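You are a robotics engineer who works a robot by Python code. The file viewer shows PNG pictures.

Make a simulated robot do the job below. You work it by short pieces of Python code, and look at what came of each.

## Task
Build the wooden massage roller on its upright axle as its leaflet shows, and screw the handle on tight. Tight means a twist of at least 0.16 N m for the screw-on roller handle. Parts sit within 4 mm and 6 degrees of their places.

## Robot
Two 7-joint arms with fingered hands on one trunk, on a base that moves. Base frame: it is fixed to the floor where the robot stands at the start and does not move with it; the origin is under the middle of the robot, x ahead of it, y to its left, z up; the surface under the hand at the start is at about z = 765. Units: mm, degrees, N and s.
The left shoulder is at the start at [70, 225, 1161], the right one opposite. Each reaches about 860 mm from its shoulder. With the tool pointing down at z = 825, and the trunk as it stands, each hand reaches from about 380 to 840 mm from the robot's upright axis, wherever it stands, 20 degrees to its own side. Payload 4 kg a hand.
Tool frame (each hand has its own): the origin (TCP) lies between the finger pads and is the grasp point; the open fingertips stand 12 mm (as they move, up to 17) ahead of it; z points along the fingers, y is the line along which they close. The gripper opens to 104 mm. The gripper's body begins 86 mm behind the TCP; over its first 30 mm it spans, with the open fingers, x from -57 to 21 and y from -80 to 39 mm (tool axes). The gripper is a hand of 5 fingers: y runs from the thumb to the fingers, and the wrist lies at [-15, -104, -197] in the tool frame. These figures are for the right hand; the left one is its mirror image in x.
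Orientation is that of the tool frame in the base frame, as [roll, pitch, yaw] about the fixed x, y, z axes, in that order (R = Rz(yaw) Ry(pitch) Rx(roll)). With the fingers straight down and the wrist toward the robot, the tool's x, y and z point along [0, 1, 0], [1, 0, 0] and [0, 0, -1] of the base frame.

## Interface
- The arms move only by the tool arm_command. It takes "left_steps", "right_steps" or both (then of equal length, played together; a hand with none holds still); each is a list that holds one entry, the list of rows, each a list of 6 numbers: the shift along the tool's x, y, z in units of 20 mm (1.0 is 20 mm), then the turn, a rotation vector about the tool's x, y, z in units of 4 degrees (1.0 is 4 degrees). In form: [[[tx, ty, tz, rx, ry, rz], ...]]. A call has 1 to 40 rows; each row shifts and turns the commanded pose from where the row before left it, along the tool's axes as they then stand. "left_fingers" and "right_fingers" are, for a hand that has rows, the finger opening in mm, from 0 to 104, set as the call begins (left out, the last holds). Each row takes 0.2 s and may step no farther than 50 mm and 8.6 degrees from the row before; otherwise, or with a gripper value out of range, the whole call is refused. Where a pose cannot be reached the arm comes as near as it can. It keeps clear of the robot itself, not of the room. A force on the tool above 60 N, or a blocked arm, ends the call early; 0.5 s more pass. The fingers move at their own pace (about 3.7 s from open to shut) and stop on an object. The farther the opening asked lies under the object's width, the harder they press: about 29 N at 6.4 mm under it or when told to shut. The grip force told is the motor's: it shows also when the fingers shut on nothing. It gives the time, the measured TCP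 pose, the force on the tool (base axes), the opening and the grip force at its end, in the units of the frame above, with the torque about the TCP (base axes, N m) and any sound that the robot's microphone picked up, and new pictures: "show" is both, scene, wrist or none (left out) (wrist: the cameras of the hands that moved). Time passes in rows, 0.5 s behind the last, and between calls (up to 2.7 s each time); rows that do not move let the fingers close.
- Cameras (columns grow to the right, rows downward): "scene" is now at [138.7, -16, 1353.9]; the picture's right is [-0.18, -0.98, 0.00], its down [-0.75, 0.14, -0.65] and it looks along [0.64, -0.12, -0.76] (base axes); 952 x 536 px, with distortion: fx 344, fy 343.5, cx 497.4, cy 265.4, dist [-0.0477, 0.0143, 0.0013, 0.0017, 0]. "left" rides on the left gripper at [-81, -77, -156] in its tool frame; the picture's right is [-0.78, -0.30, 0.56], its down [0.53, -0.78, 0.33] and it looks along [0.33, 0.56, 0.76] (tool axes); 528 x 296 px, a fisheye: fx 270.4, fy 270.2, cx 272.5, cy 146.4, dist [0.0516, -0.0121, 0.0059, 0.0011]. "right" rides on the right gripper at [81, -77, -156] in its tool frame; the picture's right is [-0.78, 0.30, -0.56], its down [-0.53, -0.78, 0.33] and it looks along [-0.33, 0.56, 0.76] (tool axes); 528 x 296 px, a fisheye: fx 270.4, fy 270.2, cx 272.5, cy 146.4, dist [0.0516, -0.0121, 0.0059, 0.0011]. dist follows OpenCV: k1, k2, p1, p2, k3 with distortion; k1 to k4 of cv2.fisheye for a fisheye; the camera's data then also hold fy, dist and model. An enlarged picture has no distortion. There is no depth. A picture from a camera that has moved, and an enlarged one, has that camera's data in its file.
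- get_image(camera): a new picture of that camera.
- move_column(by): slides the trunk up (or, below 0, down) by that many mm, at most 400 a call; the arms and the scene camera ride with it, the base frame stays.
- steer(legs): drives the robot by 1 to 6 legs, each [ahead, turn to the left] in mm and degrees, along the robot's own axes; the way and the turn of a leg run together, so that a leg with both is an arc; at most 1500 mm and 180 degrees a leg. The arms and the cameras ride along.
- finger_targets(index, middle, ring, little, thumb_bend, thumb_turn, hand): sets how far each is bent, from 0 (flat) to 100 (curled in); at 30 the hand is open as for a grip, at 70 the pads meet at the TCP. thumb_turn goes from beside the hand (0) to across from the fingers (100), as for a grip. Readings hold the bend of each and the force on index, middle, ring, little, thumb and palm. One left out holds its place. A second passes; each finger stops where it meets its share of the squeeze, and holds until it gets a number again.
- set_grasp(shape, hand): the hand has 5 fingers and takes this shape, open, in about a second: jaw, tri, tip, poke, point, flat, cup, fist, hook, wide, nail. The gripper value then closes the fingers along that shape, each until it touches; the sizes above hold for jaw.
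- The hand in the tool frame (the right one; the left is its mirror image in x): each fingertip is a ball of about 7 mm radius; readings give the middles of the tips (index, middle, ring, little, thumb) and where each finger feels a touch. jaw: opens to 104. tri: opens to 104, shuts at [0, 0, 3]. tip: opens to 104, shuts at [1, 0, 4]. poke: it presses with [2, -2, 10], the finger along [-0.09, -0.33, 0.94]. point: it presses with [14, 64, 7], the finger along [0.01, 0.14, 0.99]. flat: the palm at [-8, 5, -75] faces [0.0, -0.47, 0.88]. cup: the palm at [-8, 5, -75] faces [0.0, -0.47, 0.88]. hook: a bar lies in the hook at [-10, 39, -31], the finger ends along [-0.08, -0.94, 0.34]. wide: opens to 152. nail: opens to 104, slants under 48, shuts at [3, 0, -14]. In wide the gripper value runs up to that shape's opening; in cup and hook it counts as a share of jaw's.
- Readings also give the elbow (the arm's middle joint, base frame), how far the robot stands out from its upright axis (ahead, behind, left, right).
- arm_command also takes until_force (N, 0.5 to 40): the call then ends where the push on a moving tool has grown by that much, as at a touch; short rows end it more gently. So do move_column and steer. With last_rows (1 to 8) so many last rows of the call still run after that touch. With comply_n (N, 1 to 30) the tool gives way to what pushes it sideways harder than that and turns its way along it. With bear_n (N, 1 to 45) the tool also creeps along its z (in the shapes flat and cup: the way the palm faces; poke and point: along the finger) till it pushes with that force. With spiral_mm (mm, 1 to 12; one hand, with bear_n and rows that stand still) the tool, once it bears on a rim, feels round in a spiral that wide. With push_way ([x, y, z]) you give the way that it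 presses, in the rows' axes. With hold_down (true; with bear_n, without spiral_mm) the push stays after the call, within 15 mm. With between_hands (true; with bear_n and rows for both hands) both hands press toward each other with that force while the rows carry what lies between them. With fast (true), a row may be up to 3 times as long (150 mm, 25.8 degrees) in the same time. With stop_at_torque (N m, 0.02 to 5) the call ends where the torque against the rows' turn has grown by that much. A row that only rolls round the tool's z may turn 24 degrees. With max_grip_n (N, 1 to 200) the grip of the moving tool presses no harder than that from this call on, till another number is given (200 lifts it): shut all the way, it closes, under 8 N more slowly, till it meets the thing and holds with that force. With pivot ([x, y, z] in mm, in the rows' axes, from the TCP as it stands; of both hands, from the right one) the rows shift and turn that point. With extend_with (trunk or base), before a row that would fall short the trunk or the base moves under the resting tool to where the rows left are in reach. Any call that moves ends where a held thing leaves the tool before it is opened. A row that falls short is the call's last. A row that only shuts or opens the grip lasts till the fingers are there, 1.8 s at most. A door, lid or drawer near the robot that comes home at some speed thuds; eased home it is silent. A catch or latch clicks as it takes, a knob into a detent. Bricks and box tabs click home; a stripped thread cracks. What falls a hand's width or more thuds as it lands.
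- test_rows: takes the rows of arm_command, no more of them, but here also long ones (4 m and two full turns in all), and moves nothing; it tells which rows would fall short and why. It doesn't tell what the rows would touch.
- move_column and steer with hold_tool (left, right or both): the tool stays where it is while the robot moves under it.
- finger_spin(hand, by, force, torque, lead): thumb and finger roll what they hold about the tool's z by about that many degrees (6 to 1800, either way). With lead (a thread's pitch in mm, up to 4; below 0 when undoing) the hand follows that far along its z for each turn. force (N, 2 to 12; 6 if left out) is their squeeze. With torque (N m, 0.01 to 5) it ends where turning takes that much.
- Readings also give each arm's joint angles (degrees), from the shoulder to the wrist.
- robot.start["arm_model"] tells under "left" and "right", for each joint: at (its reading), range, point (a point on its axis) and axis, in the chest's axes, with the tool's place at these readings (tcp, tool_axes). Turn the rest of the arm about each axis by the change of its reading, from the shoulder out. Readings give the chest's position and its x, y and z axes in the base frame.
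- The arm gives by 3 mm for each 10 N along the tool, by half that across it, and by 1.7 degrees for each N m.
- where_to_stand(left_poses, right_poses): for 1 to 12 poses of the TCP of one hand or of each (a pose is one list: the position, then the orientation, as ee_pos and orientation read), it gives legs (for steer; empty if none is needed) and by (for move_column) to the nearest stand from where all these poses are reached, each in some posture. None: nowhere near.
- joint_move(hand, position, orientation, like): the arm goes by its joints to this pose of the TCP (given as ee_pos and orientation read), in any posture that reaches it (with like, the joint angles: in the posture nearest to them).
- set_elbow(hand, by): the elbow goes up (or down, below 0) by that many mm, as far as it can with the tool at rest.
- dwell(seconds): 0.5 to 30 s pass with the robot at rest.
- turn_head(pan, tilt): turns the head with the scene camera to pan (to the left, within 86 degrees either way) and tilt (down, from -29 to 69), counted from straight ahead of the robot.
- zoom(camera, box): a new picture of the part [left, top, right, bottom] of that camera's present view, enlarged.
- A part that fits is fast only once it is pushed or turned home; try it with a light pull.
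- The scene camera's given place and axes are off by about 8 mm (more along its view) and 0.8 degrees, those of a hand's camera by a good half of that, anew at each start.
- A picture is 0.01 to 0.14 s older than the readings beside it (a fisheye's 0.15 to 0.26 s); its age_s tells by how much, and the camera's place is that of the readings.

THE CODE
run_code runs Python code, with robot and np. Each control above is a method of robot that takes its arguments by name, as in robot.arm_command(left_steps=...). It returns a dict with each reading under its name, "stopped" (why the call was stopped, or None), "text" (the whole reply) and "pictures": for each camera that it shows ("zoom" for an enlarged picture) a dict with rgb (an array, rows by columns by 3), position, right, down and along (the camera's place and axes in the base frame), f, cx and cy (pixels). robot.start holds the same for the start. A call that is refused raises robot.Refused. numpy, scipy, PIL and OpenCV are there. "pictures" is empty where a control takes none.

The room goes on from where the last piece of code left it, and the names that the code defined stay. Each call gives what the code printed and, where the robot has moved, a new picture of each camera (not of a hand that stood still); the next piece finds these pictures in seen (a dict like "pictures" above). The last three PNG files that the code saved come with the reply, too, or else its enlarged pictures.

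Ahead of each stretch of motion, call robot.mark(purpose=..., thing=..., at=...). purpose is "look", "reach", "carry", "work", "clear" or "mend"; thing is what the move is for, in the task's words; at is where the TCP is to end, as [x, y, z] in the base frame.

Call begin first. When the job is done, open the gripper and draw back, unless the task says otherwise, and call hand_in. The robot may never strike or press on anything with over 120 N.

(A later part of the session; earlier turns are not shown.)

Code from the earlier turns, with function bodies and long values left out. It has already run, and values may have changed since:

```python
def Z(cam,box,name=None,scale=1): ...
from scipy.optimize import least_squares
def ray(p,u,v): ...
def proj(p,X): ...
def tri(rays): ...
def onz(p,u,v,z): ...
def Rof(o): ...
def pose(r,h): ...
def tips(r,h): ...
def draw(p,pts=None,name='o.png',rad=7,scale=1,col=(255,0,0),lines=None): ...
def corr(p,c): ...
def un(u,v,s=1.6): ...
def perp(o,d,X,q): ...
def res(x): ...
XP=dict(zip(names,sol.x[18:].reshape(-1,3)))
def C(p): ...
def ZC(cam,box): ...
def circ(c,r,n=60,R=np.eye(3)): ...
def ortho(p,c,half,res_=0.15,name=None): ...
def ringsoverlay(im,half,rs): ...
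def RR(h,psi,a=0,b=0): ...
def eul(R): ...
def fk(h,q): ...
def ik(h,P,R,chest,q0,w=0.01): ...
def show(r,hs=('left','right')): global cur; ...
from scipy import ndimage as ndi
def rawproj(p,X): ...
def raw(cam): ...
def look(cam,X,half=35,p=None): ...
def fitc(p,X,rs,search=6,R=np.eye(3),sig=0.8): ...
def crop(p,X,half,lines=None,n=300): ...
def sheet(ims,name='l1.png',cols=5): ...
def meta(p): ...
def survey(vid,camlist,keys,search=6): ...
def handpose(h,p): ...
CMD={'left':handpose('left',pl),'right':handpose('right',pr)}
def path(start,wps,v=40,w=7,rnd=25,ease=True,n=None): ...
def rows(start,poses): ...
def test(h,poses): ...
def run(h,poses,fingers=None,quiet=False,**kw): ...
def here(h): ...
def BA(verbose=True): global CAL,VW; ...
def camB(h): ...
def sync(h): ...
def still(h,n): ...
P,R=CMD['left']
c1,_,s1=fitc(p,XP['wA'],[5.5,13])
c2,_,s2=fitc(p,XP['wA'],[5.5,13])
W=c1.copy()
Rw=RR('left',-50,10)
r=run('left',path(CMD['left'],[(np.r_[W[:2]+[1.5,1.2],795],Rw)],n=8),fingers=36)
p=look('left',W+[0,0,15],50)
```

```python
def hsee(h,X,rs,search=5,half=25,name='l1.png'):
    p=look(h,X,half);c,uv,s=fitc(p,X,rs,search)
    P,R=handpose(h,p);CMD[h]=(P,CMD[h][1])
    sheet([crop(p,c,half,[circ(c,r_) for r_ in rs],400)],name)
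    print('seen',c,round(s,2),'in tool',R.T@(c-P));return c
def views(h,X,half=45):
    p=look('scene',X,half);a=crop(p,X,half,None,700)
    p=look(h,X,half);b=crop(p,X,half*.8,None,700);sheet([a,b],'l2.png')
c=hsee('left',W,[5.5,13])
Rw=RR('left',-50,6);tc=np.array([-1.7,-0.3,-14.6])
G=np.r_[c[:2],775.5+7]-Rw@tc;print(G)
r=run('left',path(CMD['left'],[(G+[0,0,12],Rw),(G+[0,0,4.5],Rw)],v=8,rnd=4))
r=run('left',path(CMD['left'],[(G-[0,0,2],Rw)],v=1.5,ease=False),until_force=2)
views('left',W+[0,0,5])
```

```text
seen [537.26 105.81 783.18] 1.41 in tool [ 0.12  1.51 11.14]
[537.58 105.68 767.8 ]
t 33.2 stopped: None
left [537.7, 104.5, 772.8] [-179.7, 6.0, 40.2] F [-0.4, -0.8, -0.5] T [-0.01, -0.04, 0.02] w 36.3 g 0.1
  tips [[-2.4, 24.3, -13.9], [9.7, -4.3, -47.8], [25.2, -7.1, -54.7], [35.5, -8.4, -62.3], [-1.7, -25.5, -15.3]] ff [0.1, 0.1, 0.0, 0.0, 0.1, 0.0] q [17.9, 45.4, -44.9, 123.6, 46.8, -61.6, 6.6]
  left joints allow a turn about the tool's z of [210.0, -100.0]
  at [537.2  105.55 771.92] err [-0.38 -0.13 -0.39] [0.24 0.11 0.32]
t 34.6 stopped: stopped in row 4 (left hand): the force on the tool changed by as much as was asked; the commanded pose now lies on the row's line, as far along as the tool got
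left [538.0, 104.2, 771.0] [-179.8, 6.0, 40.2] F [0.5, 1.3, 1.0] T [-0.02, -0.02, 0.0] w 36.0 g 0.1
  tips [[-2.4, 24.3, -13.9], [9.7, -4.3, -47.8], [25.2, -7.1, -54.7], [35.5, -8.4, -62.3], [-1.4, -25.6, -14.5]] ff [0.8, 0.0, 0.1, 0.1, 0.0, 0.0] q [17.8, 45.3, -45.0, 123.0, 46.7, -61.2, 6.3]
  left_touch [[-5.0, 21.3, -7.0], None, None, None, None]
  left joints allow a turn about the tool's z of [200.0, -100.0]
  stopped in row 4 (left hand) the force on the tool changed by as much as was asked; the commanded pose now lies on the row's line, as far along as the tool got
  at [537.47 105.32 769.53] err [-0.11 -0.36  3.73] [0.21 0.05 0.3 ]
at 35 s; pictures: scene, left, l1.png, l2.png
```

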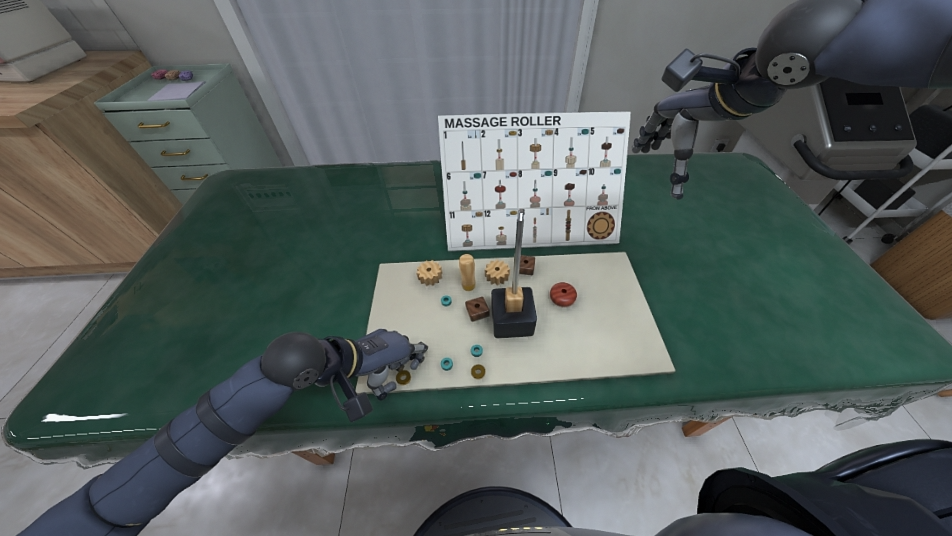

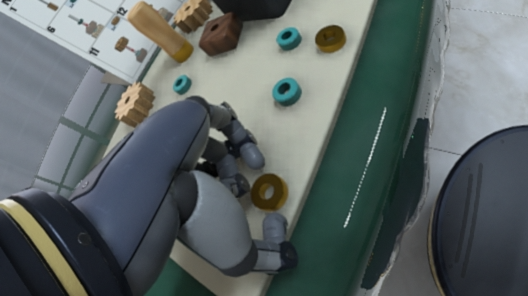

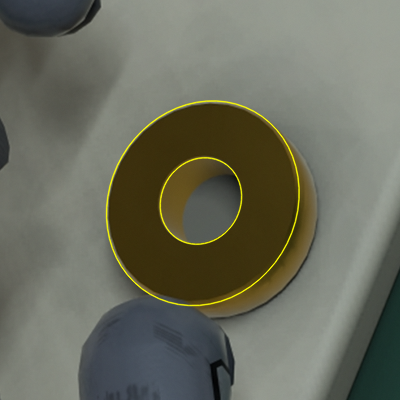

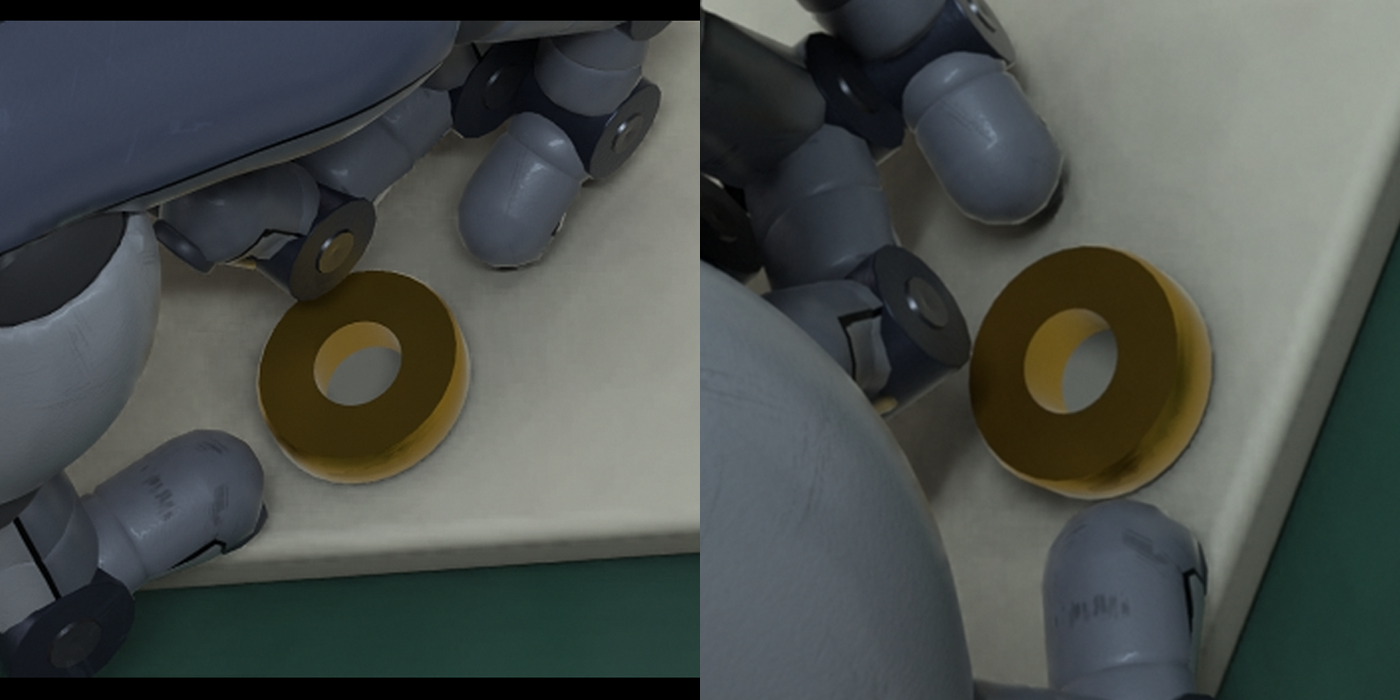

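```python
sync('left')
r=run('left',still('left',3),bear_n=3)
r=run('left',still('left',5),fingers=0,bear_n=3,max_grip_n=5)
views('left',W+[0,0,5])
```

```text
t 35.3 stopped: None
left [537.8, 104.2, 771.3] [-179.9, 5.9, 40.3] F [0.7, 1.3, 2.0] T [-0.05, 0.0, 0.0] w 35.7 g 0.0
  tips [[-2.4, 24.3, -13.9], [9.7, -4.3, -47.8], [25.2, -7.1, -54.7], [35.5, -8.4, -62.3], [-1.4, -25.6, -14.5]] ff [2.0, 0.0, 0.0, 0.0, 0.0, 0.0] q [17.7, 45.3, -45.0, 123.1, 46.6, -61.1, 6.4]
  left_mean force [0.66, 0.12, 1.89]
  left_touch [[-5.7, 20.2, -5.9], None, None, None, None]
  right_mean force [0.15, -0.48, -0.04]
  left joints allow a turn about the tool's z of [200.0, -100.0]
  at [537.25 105.33 769.82] err [-0.49  0.57 -0.44] [ 0.13 -0.05  0.33]
t 37.5 stopped: None
left [537.9, 104.3, 770.7] [-179.8, 5.9, 40.3] F [-0.4, 0.0, 3.6] T [-0.03, -0.03, 0.0] w 21.4 g 4.6
  tips [[-2.8, 17.5, -14.2], [8.2, -3.6, -55.9], [25.1, -6.4, -62.8], [37.2, -7.2, -68.7], [-3.3, -19.9, -15.2]] ff [7.1, 0.1, 0.0, 0.1, 5.7, 0.0] q [17.7, 45.3, -45.0, 123.0, 46.6, -61.1, 6.3]
  left_mean force [0.64, 0.41, 3.19]
  left_touch [[-2.6, 13.5, -13.0], None, None, None, [-2.6, -13.0, -13.5]]
  right_mean force [0.1, 0.1, 0.07]
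  left joints allow a turn about the tool's z of [200.0, -100.0]
  at [537.32 105.46 769.23] err [-0.42  0.7  -1.04] [ 0.18 -0.    0.32]
at 38 s; pictures: scene, left, l2.png
```

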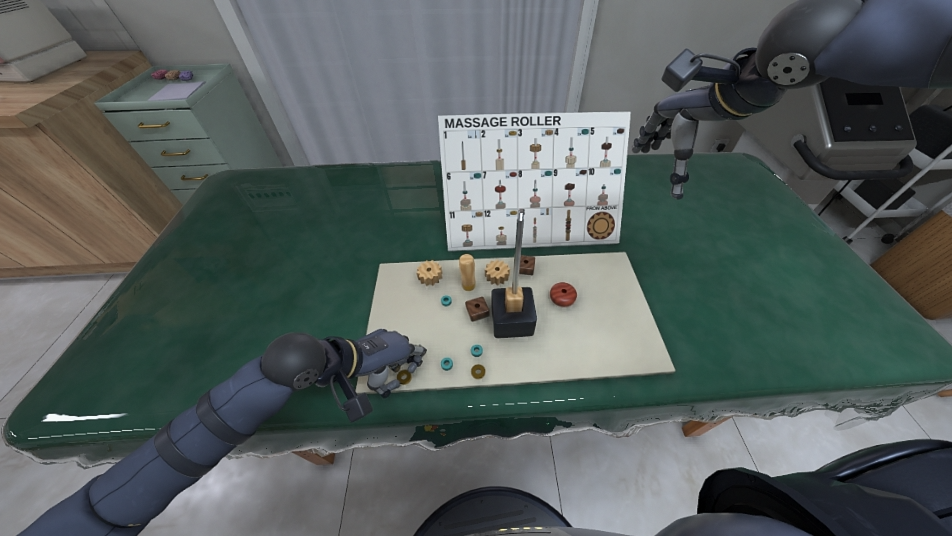

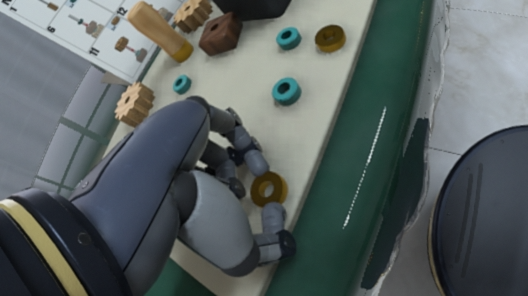

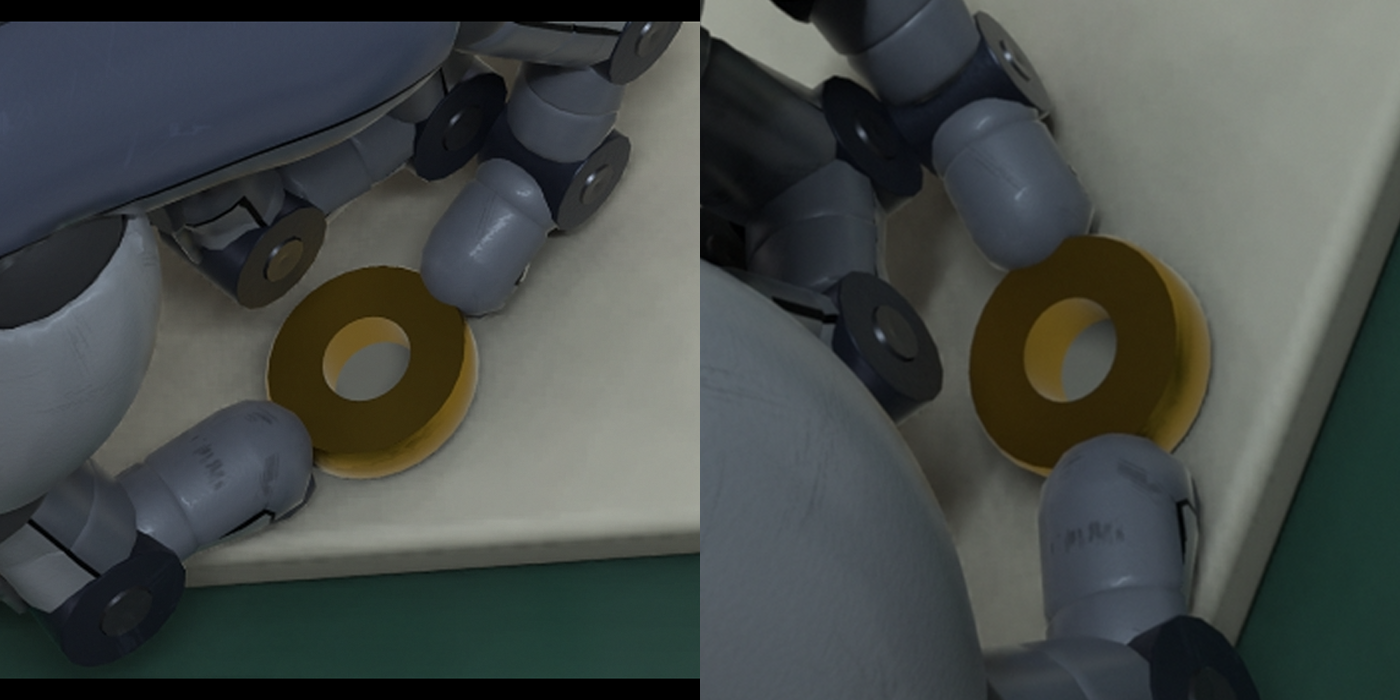

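```python
robot.mark(purpose='carry',thing='brass washer',at=list(XP['rodtip']+[0,0,5]))
sync('left');P,R=CMD['left']
r=run('left',[(P+[0,0,z],R) for z in (3,9,17)])
views('left',W+[0,0,18])
```

```text
t 38.6 stopped: None
left [537.5, 104.0, 786.7] [-179.7, 5.9, 40.3] F [-0.3, -0.2, 0.2] T [0.03, -0.01, 0.02] w 20.9 g 5.5
  tips [[-2.8, 17.5, -14.2], [7.8, -2.7, -57.0], [24.9, -6.3, -64.0], [36.8, -5.7, -68.4], [-3.3, -19.9, -15.2]] ff [4.6, 0.0, 0.0, 0.0, 4.2, 0.0] q [19.1, 45.7, -44.3, 125.1, 47.8, -63.5, 7.7]
  left_touch [[-2.9, 13.6, -13.6], None, None, None, [-1.6, -13.2, -13.0]]
  left joints allow a turn about the tool's z of [210.0, -80.0]
  at [537.04 104.8  786.19] err [-0.57 -0.08 -0.78] [0.18 0.02 0.29]
at 39 s; pictures: scene, left, l2.png
```

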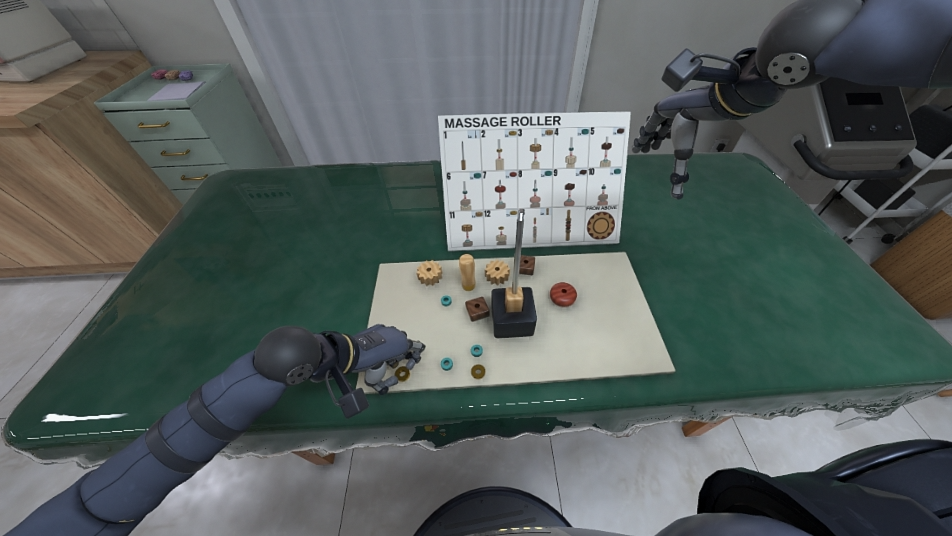

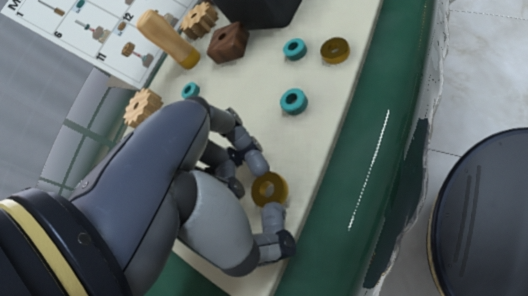

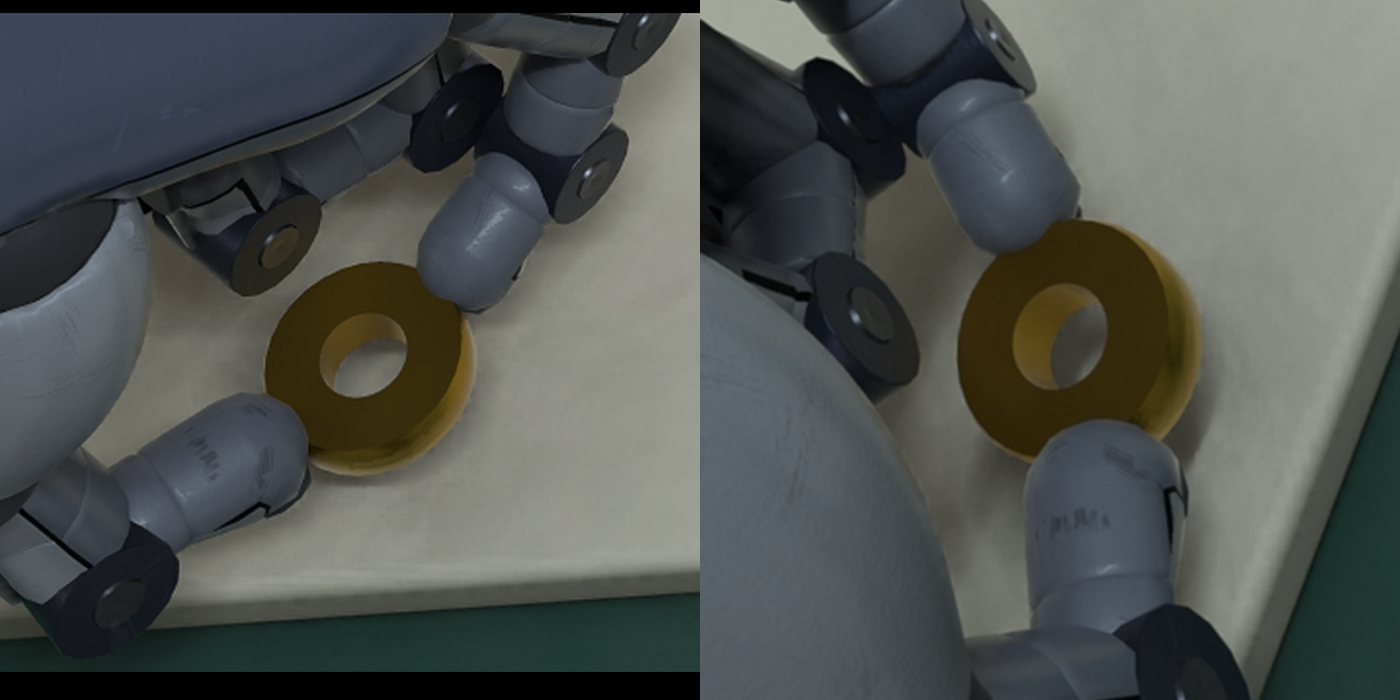

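```python
TIP=XP['rodtip'].copy()
held=np.array([-2.2,0.2,-13.3])
H=TIP+[0,0,16]-Rw@held
P,R=CMD['left']
pp=path(CMD['left'],[(P+[3,-5,70],Rw),(H+[-48,95,14],Rw),(H+[-5,10,14],Rw),(H,Rw)],v=36,rnd=30)
print(len(pp));t=robot.test_rows(left_steps=[rows(CMD['left'],pp)])['text'];print(t)
if t.startswith('every row'):
    r=run('left',pp)
    views('left',TIP+[0,0,8],35)
```

```text
15
every row is in reach
left fingertips at the last pose, as now bent (base frame): [[638.0, -125.0, 1078.0], [636.0, -99.0, 1120.0], [648.0, -85.0, 1125.0], [657.0, -77.0, 1129.0], [614.0, -96.0, 1079.0]]
t 41.9 stopped: None
left [628.4, -109.5, 1065.3] [-179.9, 5.8, 40.1] F [1.0, 1.1, -0.7] T [0.04, -0.04, 0.0] w 20.9 g 4.8
  tips [[-2.8, 17.5, -14.2], [7.8, -2.7, -57.0], [24.9, -6.3, -64.0], [36.8, -5.7, -68.4], [-3.3, -19.9, -15.2]] ff [4.4, 0.0, 0.1, 0.0, 4.1, 0.1] q [77.4, 8.1, -57.4, 98.9, 64.8, -87.7, 32.4]
  left_touch [[-2.3, 12.3, -12.4], None, None, None, [-2.5, -12.9, -13.0]]
  left joints allow a turn about the tool's z of [120.0, -120.0]
  at [ 627.48 -108.61 1063.99] err [ 1.65  1.22 -2.02] [ 0.11 -0.08  0.1 ]
at 42 s; pictures: scene, left, l2.png
```

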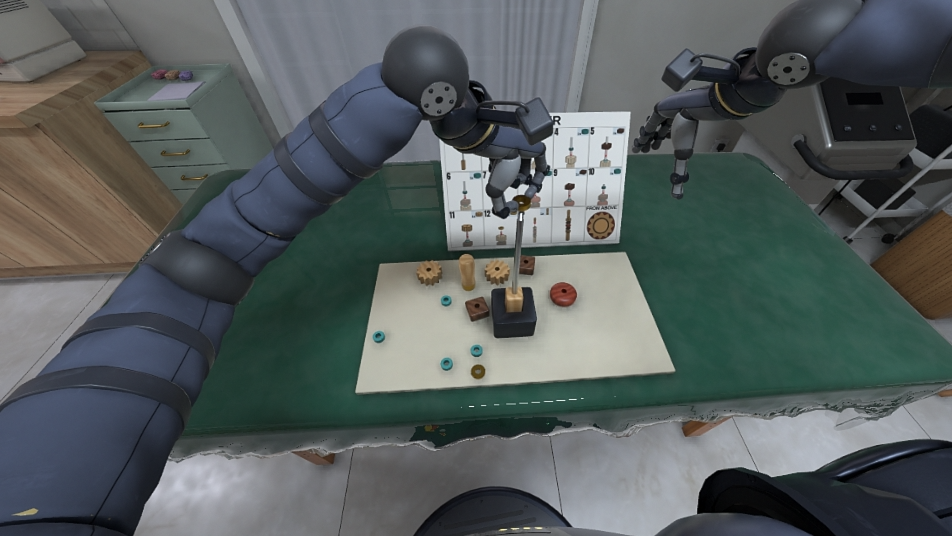

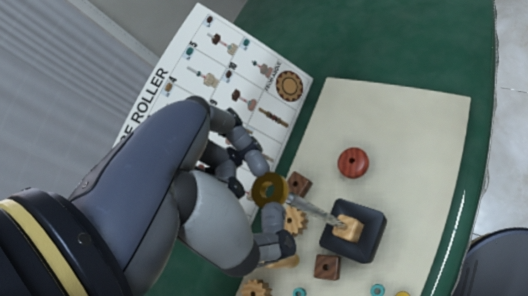

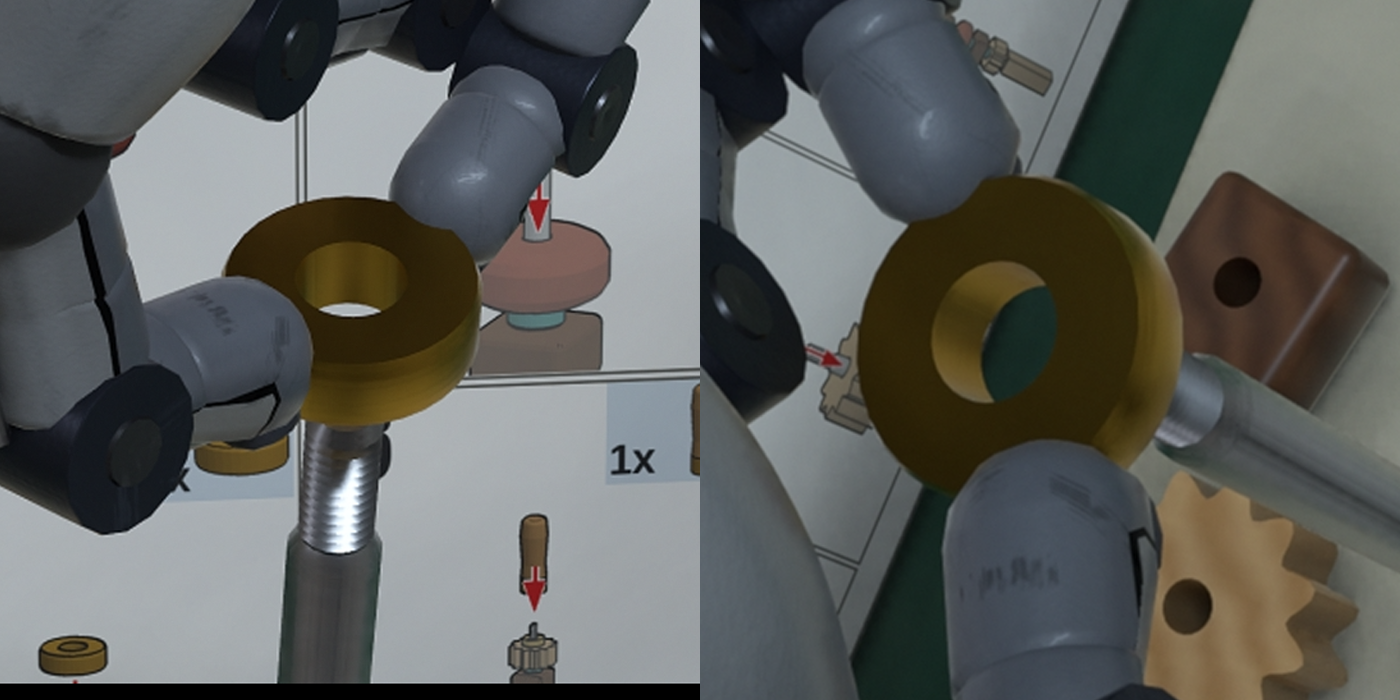

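```python
def rodfit(p,z0,z1,rad=5,search=3.5):
    q=C(p);im=ndi.gaussian_filter(np.sqrt(p['rgb'].astype(float)),[.8,.8,0])
    d=TIP-q['position'];n=np.array([-d[1],d[0],0]);n/=np.linalg.norm(n)
    zs=np.linspace(z0,z1,40);g=np.arange(-rad-search-1,rad+search+1,.05)
    P=np.r_[TIP[:2],0]+zs[:,None,None]*np.array([0,0,1.])+g[None,:,None]*n
    uv=proj(q,P.reshape(-1,3));S=np.stack([ndi.map_coordinates(im[...,c],[uv[:,1],uv[:,0]],order=1,mode='nearest') for c in range(3)],-1).reshape(P.shape)
    E=np.sqrt(np.linalg.norm(np.roll(S,3,1)-np.roll(S,-3,1),axis=-1)).mean(0)
    o=np.arange(-search,search,.05);sc=np.interp(o-rad,g,E)+np.interp(o+rad,g,E);b=o[sc.argmax()]
    return n,b,[np.array([np.r_[TIP[:2],z]+(b+s*rad)*n for z in(z0,z1)]) for s in(-1,1)]
def fixview(cam,keys,extra=()):
    rp=raw(cam);ob=[]
    for k in keys:
        p=look(cam,XP[k],25,rp)
        if p is None: continue
        c,uv,s=fitc(p,XP[k],[5.5],4);print(cam,k,c-XP[k],round(s,2))
        if s>1.4: ob.append((p,uv,XP[k]))
    def f(x):
        out=[x/np.array([.8,.8,.8,.08,.08,.08])]
        for p,uv,X in ob:
            o,d=ray(corr(C(p),x),*uv);out.append(np.cross(X-o,d)/.25)
        return np.concatenate(out)
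    s=least_squares(f,np.zeros(6));print('view corr',s.x,s.cost);return s.x
xl=fixview('left',['red','bB','gB','bA','sC','gA']);xs=fixview('scene',['red','bA','sC','gA','sA','wB'])
P,R=here('left');X=P+R@held
ph=look('left',X-[0,0,20],40);ch,uvh,s=fitc(ph,X,[5.5,13],3)
ps=look('scene',X-[0,0,20],40);cs,uvs,s2=fitc(ps,X,[5.5,13],4)
print(ch,cs,s,s2)
print(tri([ray(corr(C(ph),xl),*uvh),ray(corr(C(ps),xs),*uvs)]),TIP)
nh,bh,Lh=rodfit(ph,1000,1035);ns,bs,Ls=rodfit(ps,1015,1040)
print(nh,bh,(ch-TIP)@nh-bh,ns,bs,(cs-TIP)@ns-bs)
sheet([crop(ph,X-[0,0,10],25,[circ(ch,5.5),circ(ch,13),circ(ch-[0,0,8],13),circ(TIP-[0,0,16]+bh*nh,4)]+Lh,700),crop(ps,X-[0,0,10],30,[circ(cs,5.5),circ(cs,13),circ(cs-[0,0,8],13),circ(TIP,3),circ(TIP-[0,0,16],4)]+Ls,700)])
```

```text
left red [ 0.25 -1.85  0.  ] 1.92
left bB [ 0.15 -2.05  0.  ] 1.79
left gB [ 0.2 -2.2  0. ] 2.06
left bA [ 0.4  -2.25  0.  ] 1.81
left sC [ 0.7 -2.3  0. ] 1.92
view corr [-0.4   0.96 -1.24 -0.1  -0.01  0.01] 3.291742294796164
scene red [-0.15 -0.05  0.  ] 2.34
scene bA [-0.15 -0.05  0.  ] 2.21
scene sC [-0.15 -0.05  0.  ] 1.78
scene gA [-0.2 -0.1  0. ] 2.24
scene sA [-0.2  -0.05  0.  ] 1.81
scene wB [-0.2  -0.05  0.  ] 1.85
view corr [-0.02 -0.05  0.06  0.01 -0.    0.  ] 0.044761486826307144
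[ 627.13 -110.11 1077.44] [ 628.73 -111.01 1077.44] 1.3419911507255131 1.2403801710459335
(array([ 623.83, -108.76, 1081.95]), [0.8, 0.8]) [ 625.35 -110.5  1063.47]
[0.2  0.98 0.  ] -1.550000000000007 2.289152653209923 [0.26 0.96 0.  ] -0.05000000000001226 0.4487852160781033
at 42 s; pictures: l1.png
```

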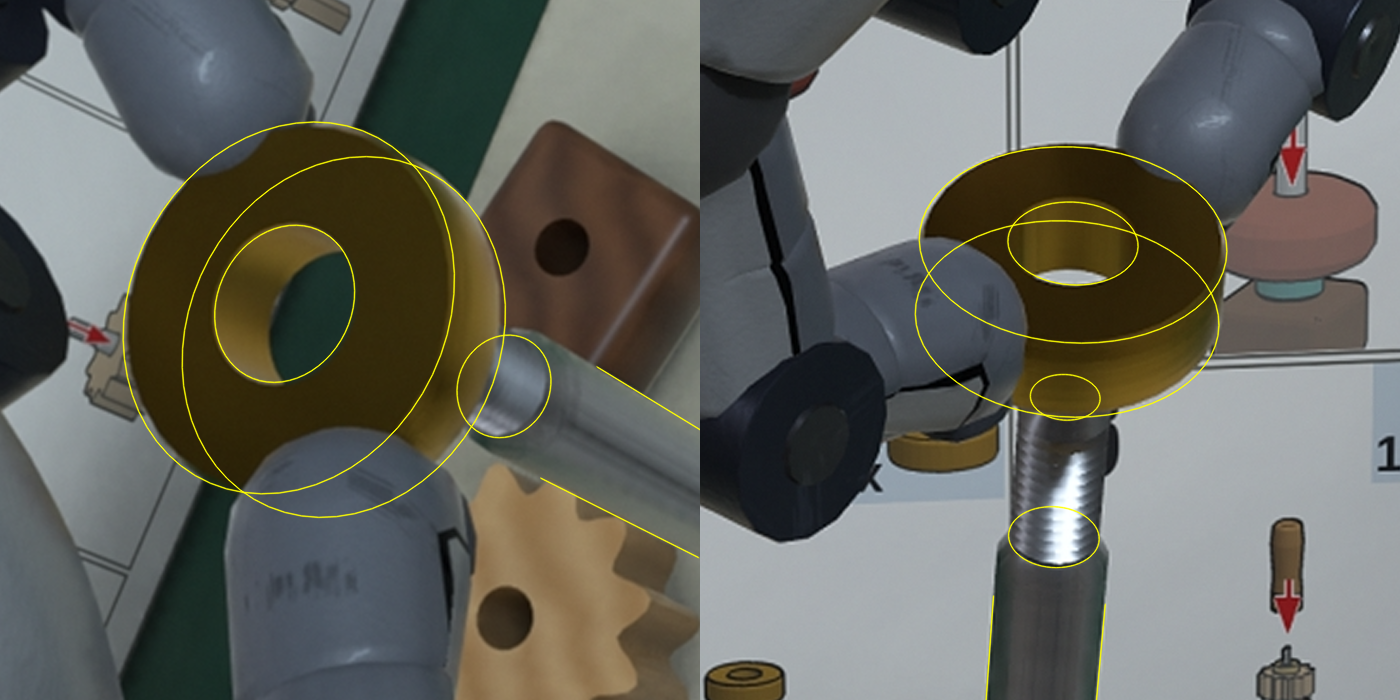

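```python
r=robot.dwell(seconds=0.5);show(r,'left')
xl=fixview('left',['red','bB','gB','bA','sC','gA']);xs=fixview('scene',['red','bA','sC','gA','sA','wB'])
P,R=here('left');X=P+R@held;print(P)
ph=look('left',X-[0,0,20],40);ch,uvh,s=fitc(ph,X,[5.5,13],3)
ps=look('scene',X-[0,0,20],40);cs,uvs,s2=fitc(ps,X,[5.5,13],4)
print(ch,cs,s,s2)
print(tri([ray(corr(C(ph),xl),*uvh),ray(corr(C(ps),xs),*uvs)]),TIP)
nh,bh,Lh=rodfit(ph,1000,1035);ns,bs,Ls=rodfit(ps,1015,1040)
print(nh,bh,(ch-TIP)@nh-bh,ns,bs,(cs-TIP)@ns-bs)
sheet([crop(ph,X-[0,0,10],25,[circ(ch,5.5),circ(ch,13),circ(ch-[0,0,8],13),circ(TIP-[0,0,16]+bh*nh,4)]+Lh,700),crop(ps,X-[0,0,10],30,[circ(cs,5.5),circ(cs,13),circ(cs-[0,0,8],13),circ(TIP,3),circ(TIP-[0,0,16],4)]+Ls,700)])
```

```text
t 42.4 stopped: None
left [628.6, -109.3, 1065.1] [180.0, 5.8, 40.1] F [-0.6, 0.9, -0.9] T [-0.01, -0.02, -0.02] w 20.9 g 4.9
  tips [[-2.8, 17.5, -14.2], [7.8, -2.7, -57.0], [24.9, -6.3, -64.0], [36.8, -5.7, -68.4], [-3.3, -19.9, -15.2]] ff [4.4, 0.1, 0.1, 0.1, 4.0, 0.1] q [77.3, 8.1, -57.4, 99.0, 64.7, -87.6, 32.5]
  left_mean force [-0.02, 0.36, -0.69]
  left_touch [[-3.3, 13.0, -13.4], None, None, None, [-1.8, -13.6, -12.7]]
  right_mean force [-0.25, -0.13, 0.36]
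left red [-1.15  0.7   0.  ] 1.89
left bB [-1.3   0.65  0.  ] 1.81
left gB [-1.25  0.45  0.  ] 2.05
left bA [-1.   0.4  0. ] 1.79
left sC [-0.85  0.35  0.  ] 1.9
view corr [-0.55 -0.5  -0.11  0.04 -0.05 -0.01] 0.8421026165093988
scene red [-0.1  -0.05  0.  ] 2.35
scene bA [-0.15 -0.05  0.  ] 2.2
scene sC [-0.15 -0.05  0.  ] 1.78
scene gA [-0.15 -0.1   0.  ] 2.22
scene sA [-0.2  -0.05  0.  ] 1.81
scene wB [-0.15 -0.1   0.  ] 1.85
view corr [-0.04 -0.05  0.06  0.   -0.    0.01] 0.05617643622203162
[ 627.67 -108.37 1063.82]
[ 627.35 -109.89 1077.27] [ 628.85 -110.79 1077.27] 1.3596975005564937 1.2285314742529165
(array([ 627.49, -110.24, 1078.55]), [0.1, 0.1]) [ 625.35 -110.5  1063.47]
[0.2  0.98 0.  ] 0.19999999999998685 0.8042966233051501 [0.26 0.96 0.  ] -0.05000000000001226 0.6922363064035064
at 42 s; pictures: scene, l1.png
```

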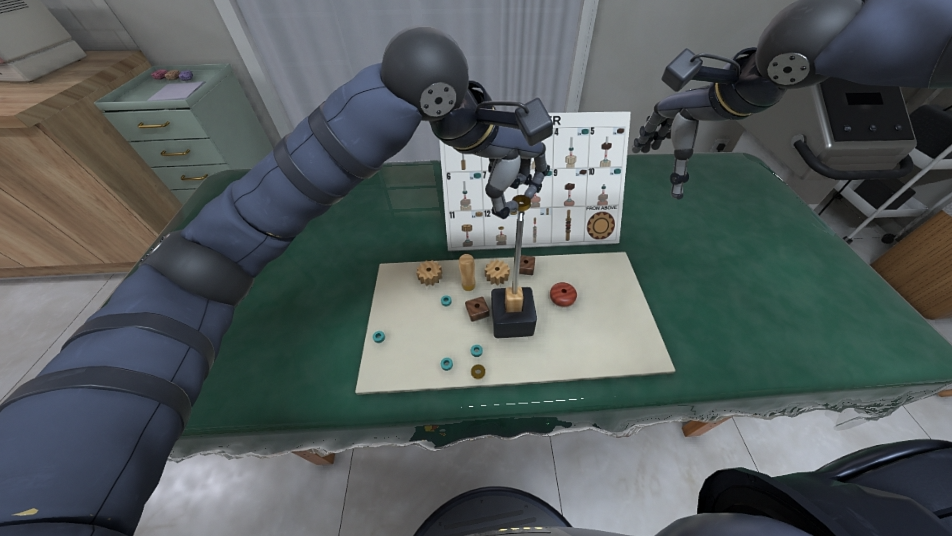

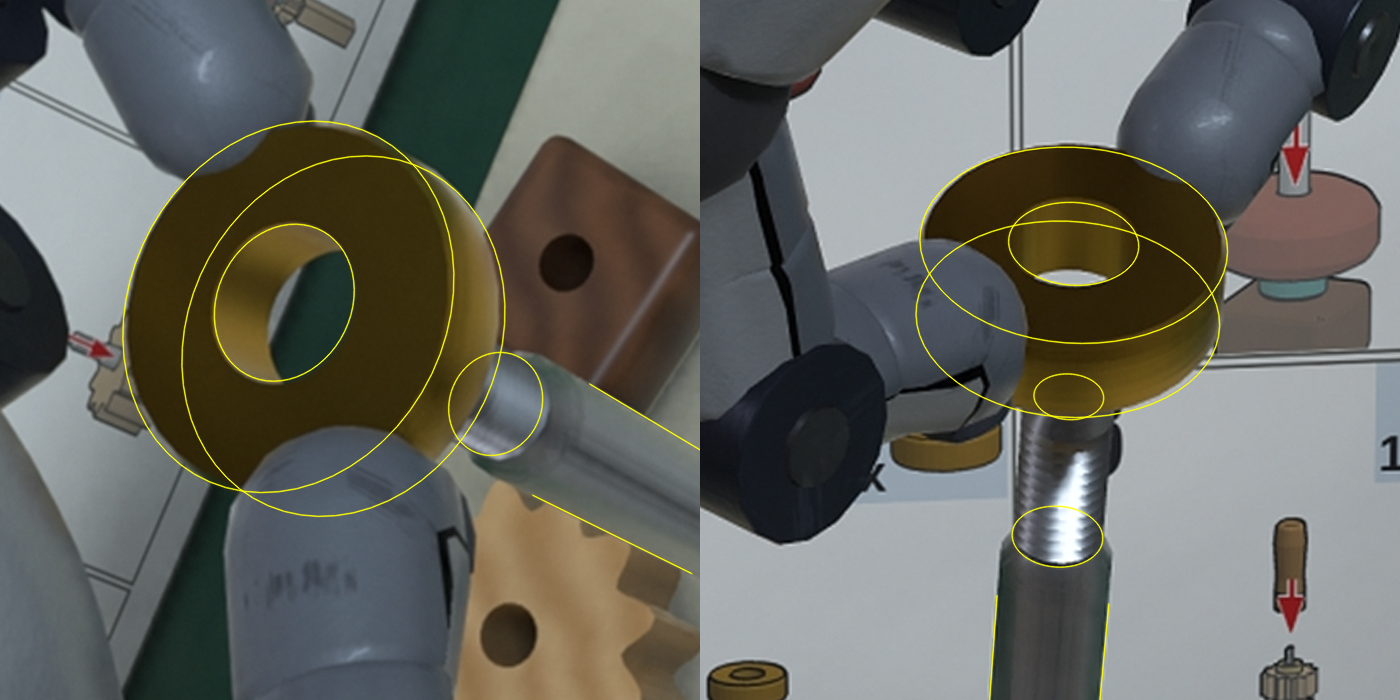

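```python
robot.mark(purpose='carry',thing='brass washer',at=[TIP[0],TIP[1],868])
P=np.array([627.5,-110.24,1078.5])-Rw@held;CMD['left']=(P,Rw)
def hp(z,R,held,dx=0,dy=0): return (np.array([TIP[0]+dx,TIP[1]+dy,z])-R@held,R)
pp=[hp(1077.5,Rw,held),hp(1075,Rw,held)]+[hp(z,Rw,held) for z in np.arange(1071,1042,-4.)]
r=run('left',pp,until_force=3)
views('left',TIP+[0,0,-15],45)
```

```text
t 44.8 stopped: None
left [626.5, -110.9, 1027.4] [180.0, 5.8, 40.1] F [0.1, 1.0, 0.0] T [0.0, 0.0, -0.06] w 20.6 g 5.5
  tips [[-3.1, 16.8, -14.7], [7.8, -2.7, -57.0], [24.7, -5.3, -63.9], [36.8, -5.7, -68.4], [-3.3, -19.9, -15.2]] ff [5.0, 0.0, 0.0, 0.1, 4.6, 0.0] q [73.2, 9.4, -59.8, 101.1, 61.4, -85.0, 32.7]
  left_touch [[-3.4, 12.9, -11.3], None, None, None, [-1.9, -13.5, -12.3]]
  left joints allow a turn about the tool's z of [120.0, -130.0]
  at [ 625.45 -108.93 1026.92] err [-0.38  0.91 -2.62] [ 0.07 -0.1   0.22]
at 45 s; pictures: scene, left, l2.png
```

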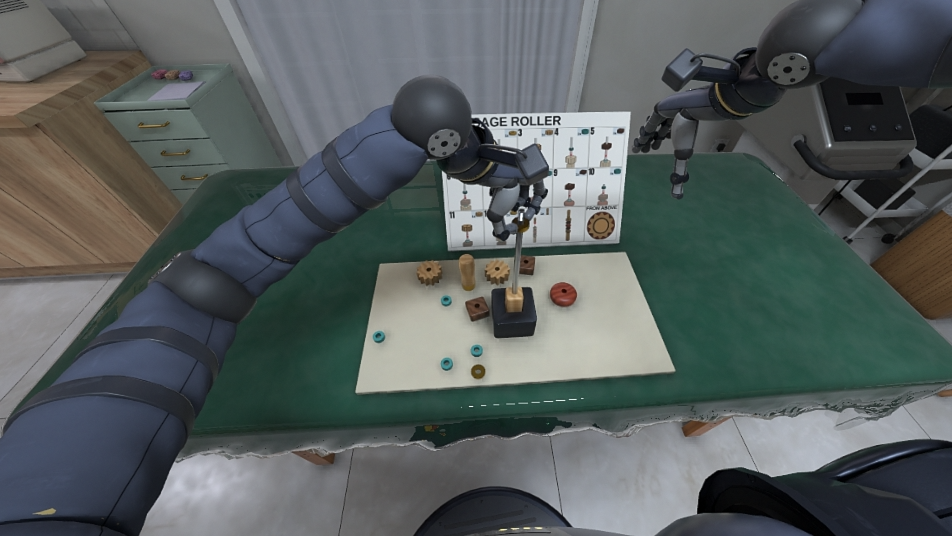

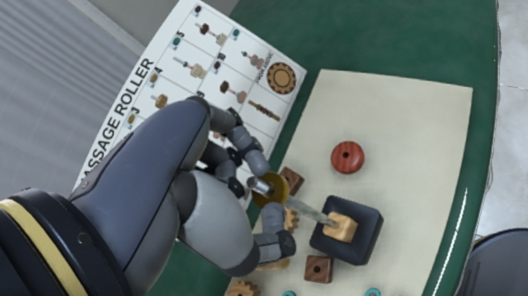

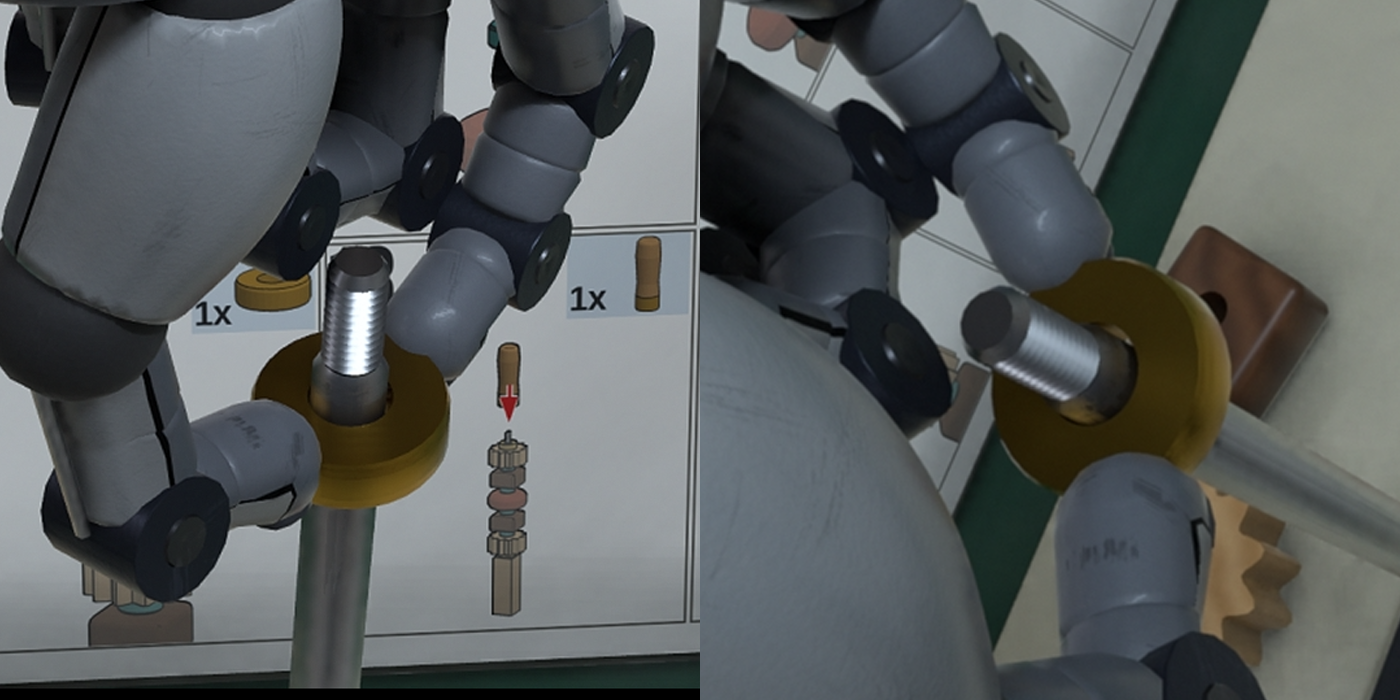

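```python
pp=[hp(1043-4.5*i,RR('left',-50,6+21*i/6),held) for i in range(1,7)]
Rt=RR('left',-50,27)
pp+=[hp(1016-5*i,Rt,held) for i in range(1,7)]
r=run('left',pp,until_force=4)
views('left',TIP+[0,0,-45],75)
```

```text
t 47.7 stopped: None
left [622.5, -114.2, 971.9] [-179.6, 27.1, 40.3] F [0.5, -0.3, 0.2] T [0.02, 0.0, -0.02] w 20.7 g 4.9
  tips [[-3.1, 16.8, -14.7], [7.8, -2.7, -57.0], [24.7, -5.3, -63.9], [36.8, -5.7, -68.4], [-3.3, -19.9, -15.2]] ff [5.2, 0.0, 0.0, 0.1, 5.0, 0.0] q [59.6, 12.6, -54.3, 96.2, 70.3, -74.5, 27.1]
  left_touch [[-2.8, 11.6, -11.8], None, None, None, [-2.7, -12.8, -12.3]]
  left joints allow a turn about the tool's z of [110.0, -150.0]
  at [ 621.34 -113.78  970.16] err [-0.76 -0.81 -2.99] [0.27 0.18 0.17]
at 48 s; pictures: scene, left, l2.png
```

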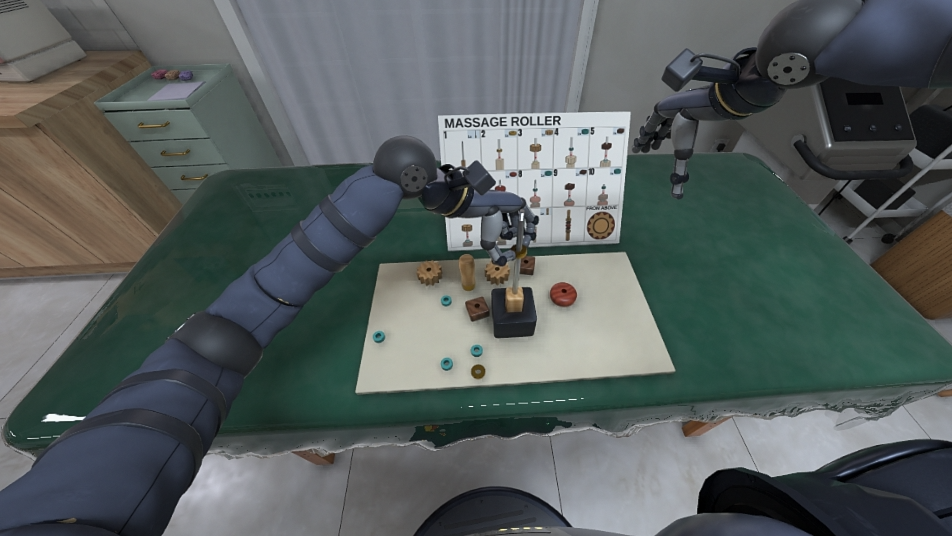

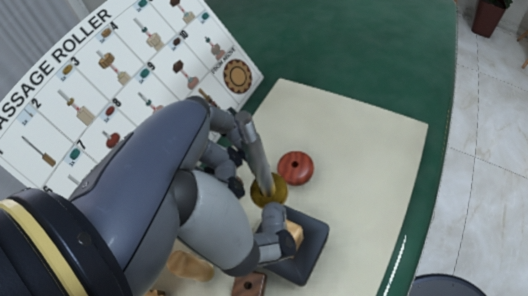

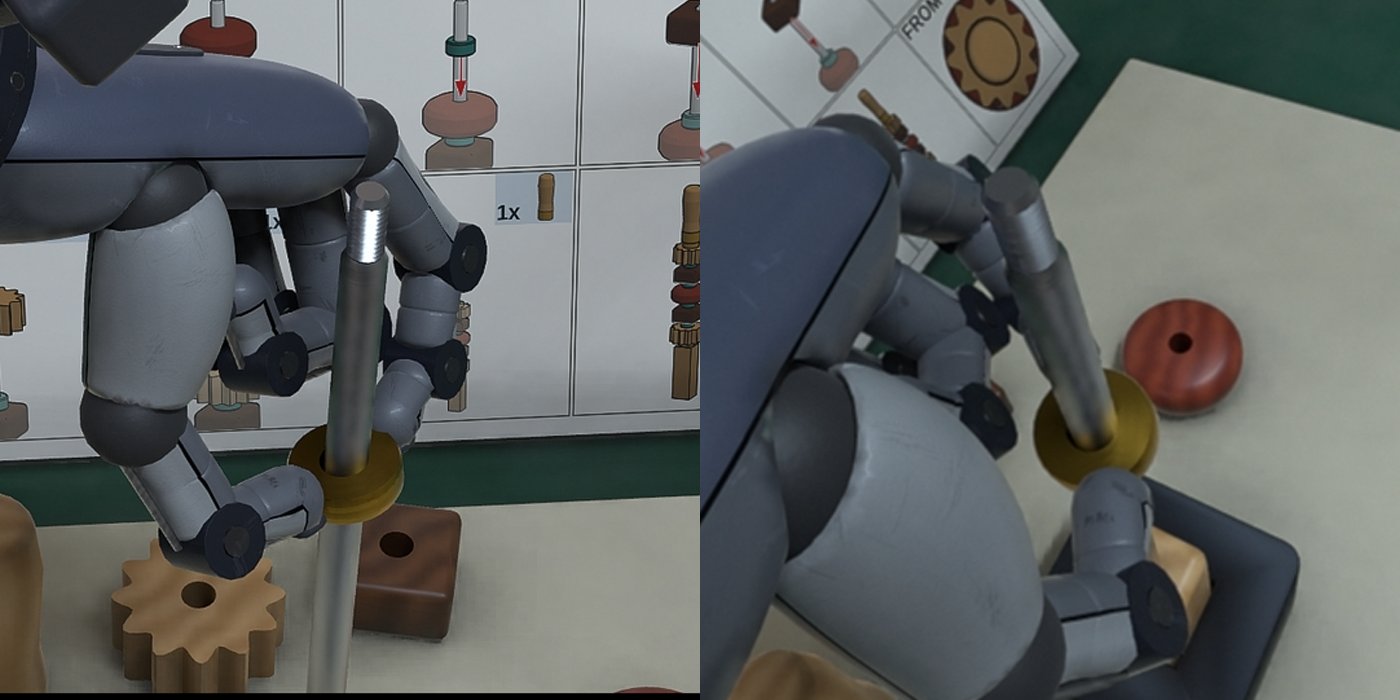

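```python
pp=[hp(z,Rt,held) for z in np.linspace(986,884,22)[1:]]
r=run('left',pp,until_force=3)
views('left',np.r_[TIP[:2],890],60)
```

```text
t 52.5 stopped: None
left [621.3, -112.3, 870.2] [-179.6, 27.0, 40.3] F [0.9, -0.7, 0.3] T [0.02, 0.04, 0.01] w 20.7 g 4.7
  tips [[-3.1, 16.8, -14.7], [7.8, -2.7, -57.0], [24.7, -5.3, -63.9], [36.8, -5.7, -68.4], [-3.3, -19.9, -15.2]] ff [5.8, 0.0, 0.0, 0.0, 4.8, 0.0] q [49.9, 13.9, -58.3, 92.4, 65.4, -65.5, 19.3]
  left_touch [[-2.7, 12.9, -12.4], None, None, None, [-1.9, -12.1, -11.8]]
  left joints allow a turn about the tool's z of [100.0, -150.0]
  at [ 620.55 -113.6   869.37] err [-1.55 -0.63 -1.78] [0.16 0.18 0.08]
at 52 s; pictures: scene, left, l2.png
```

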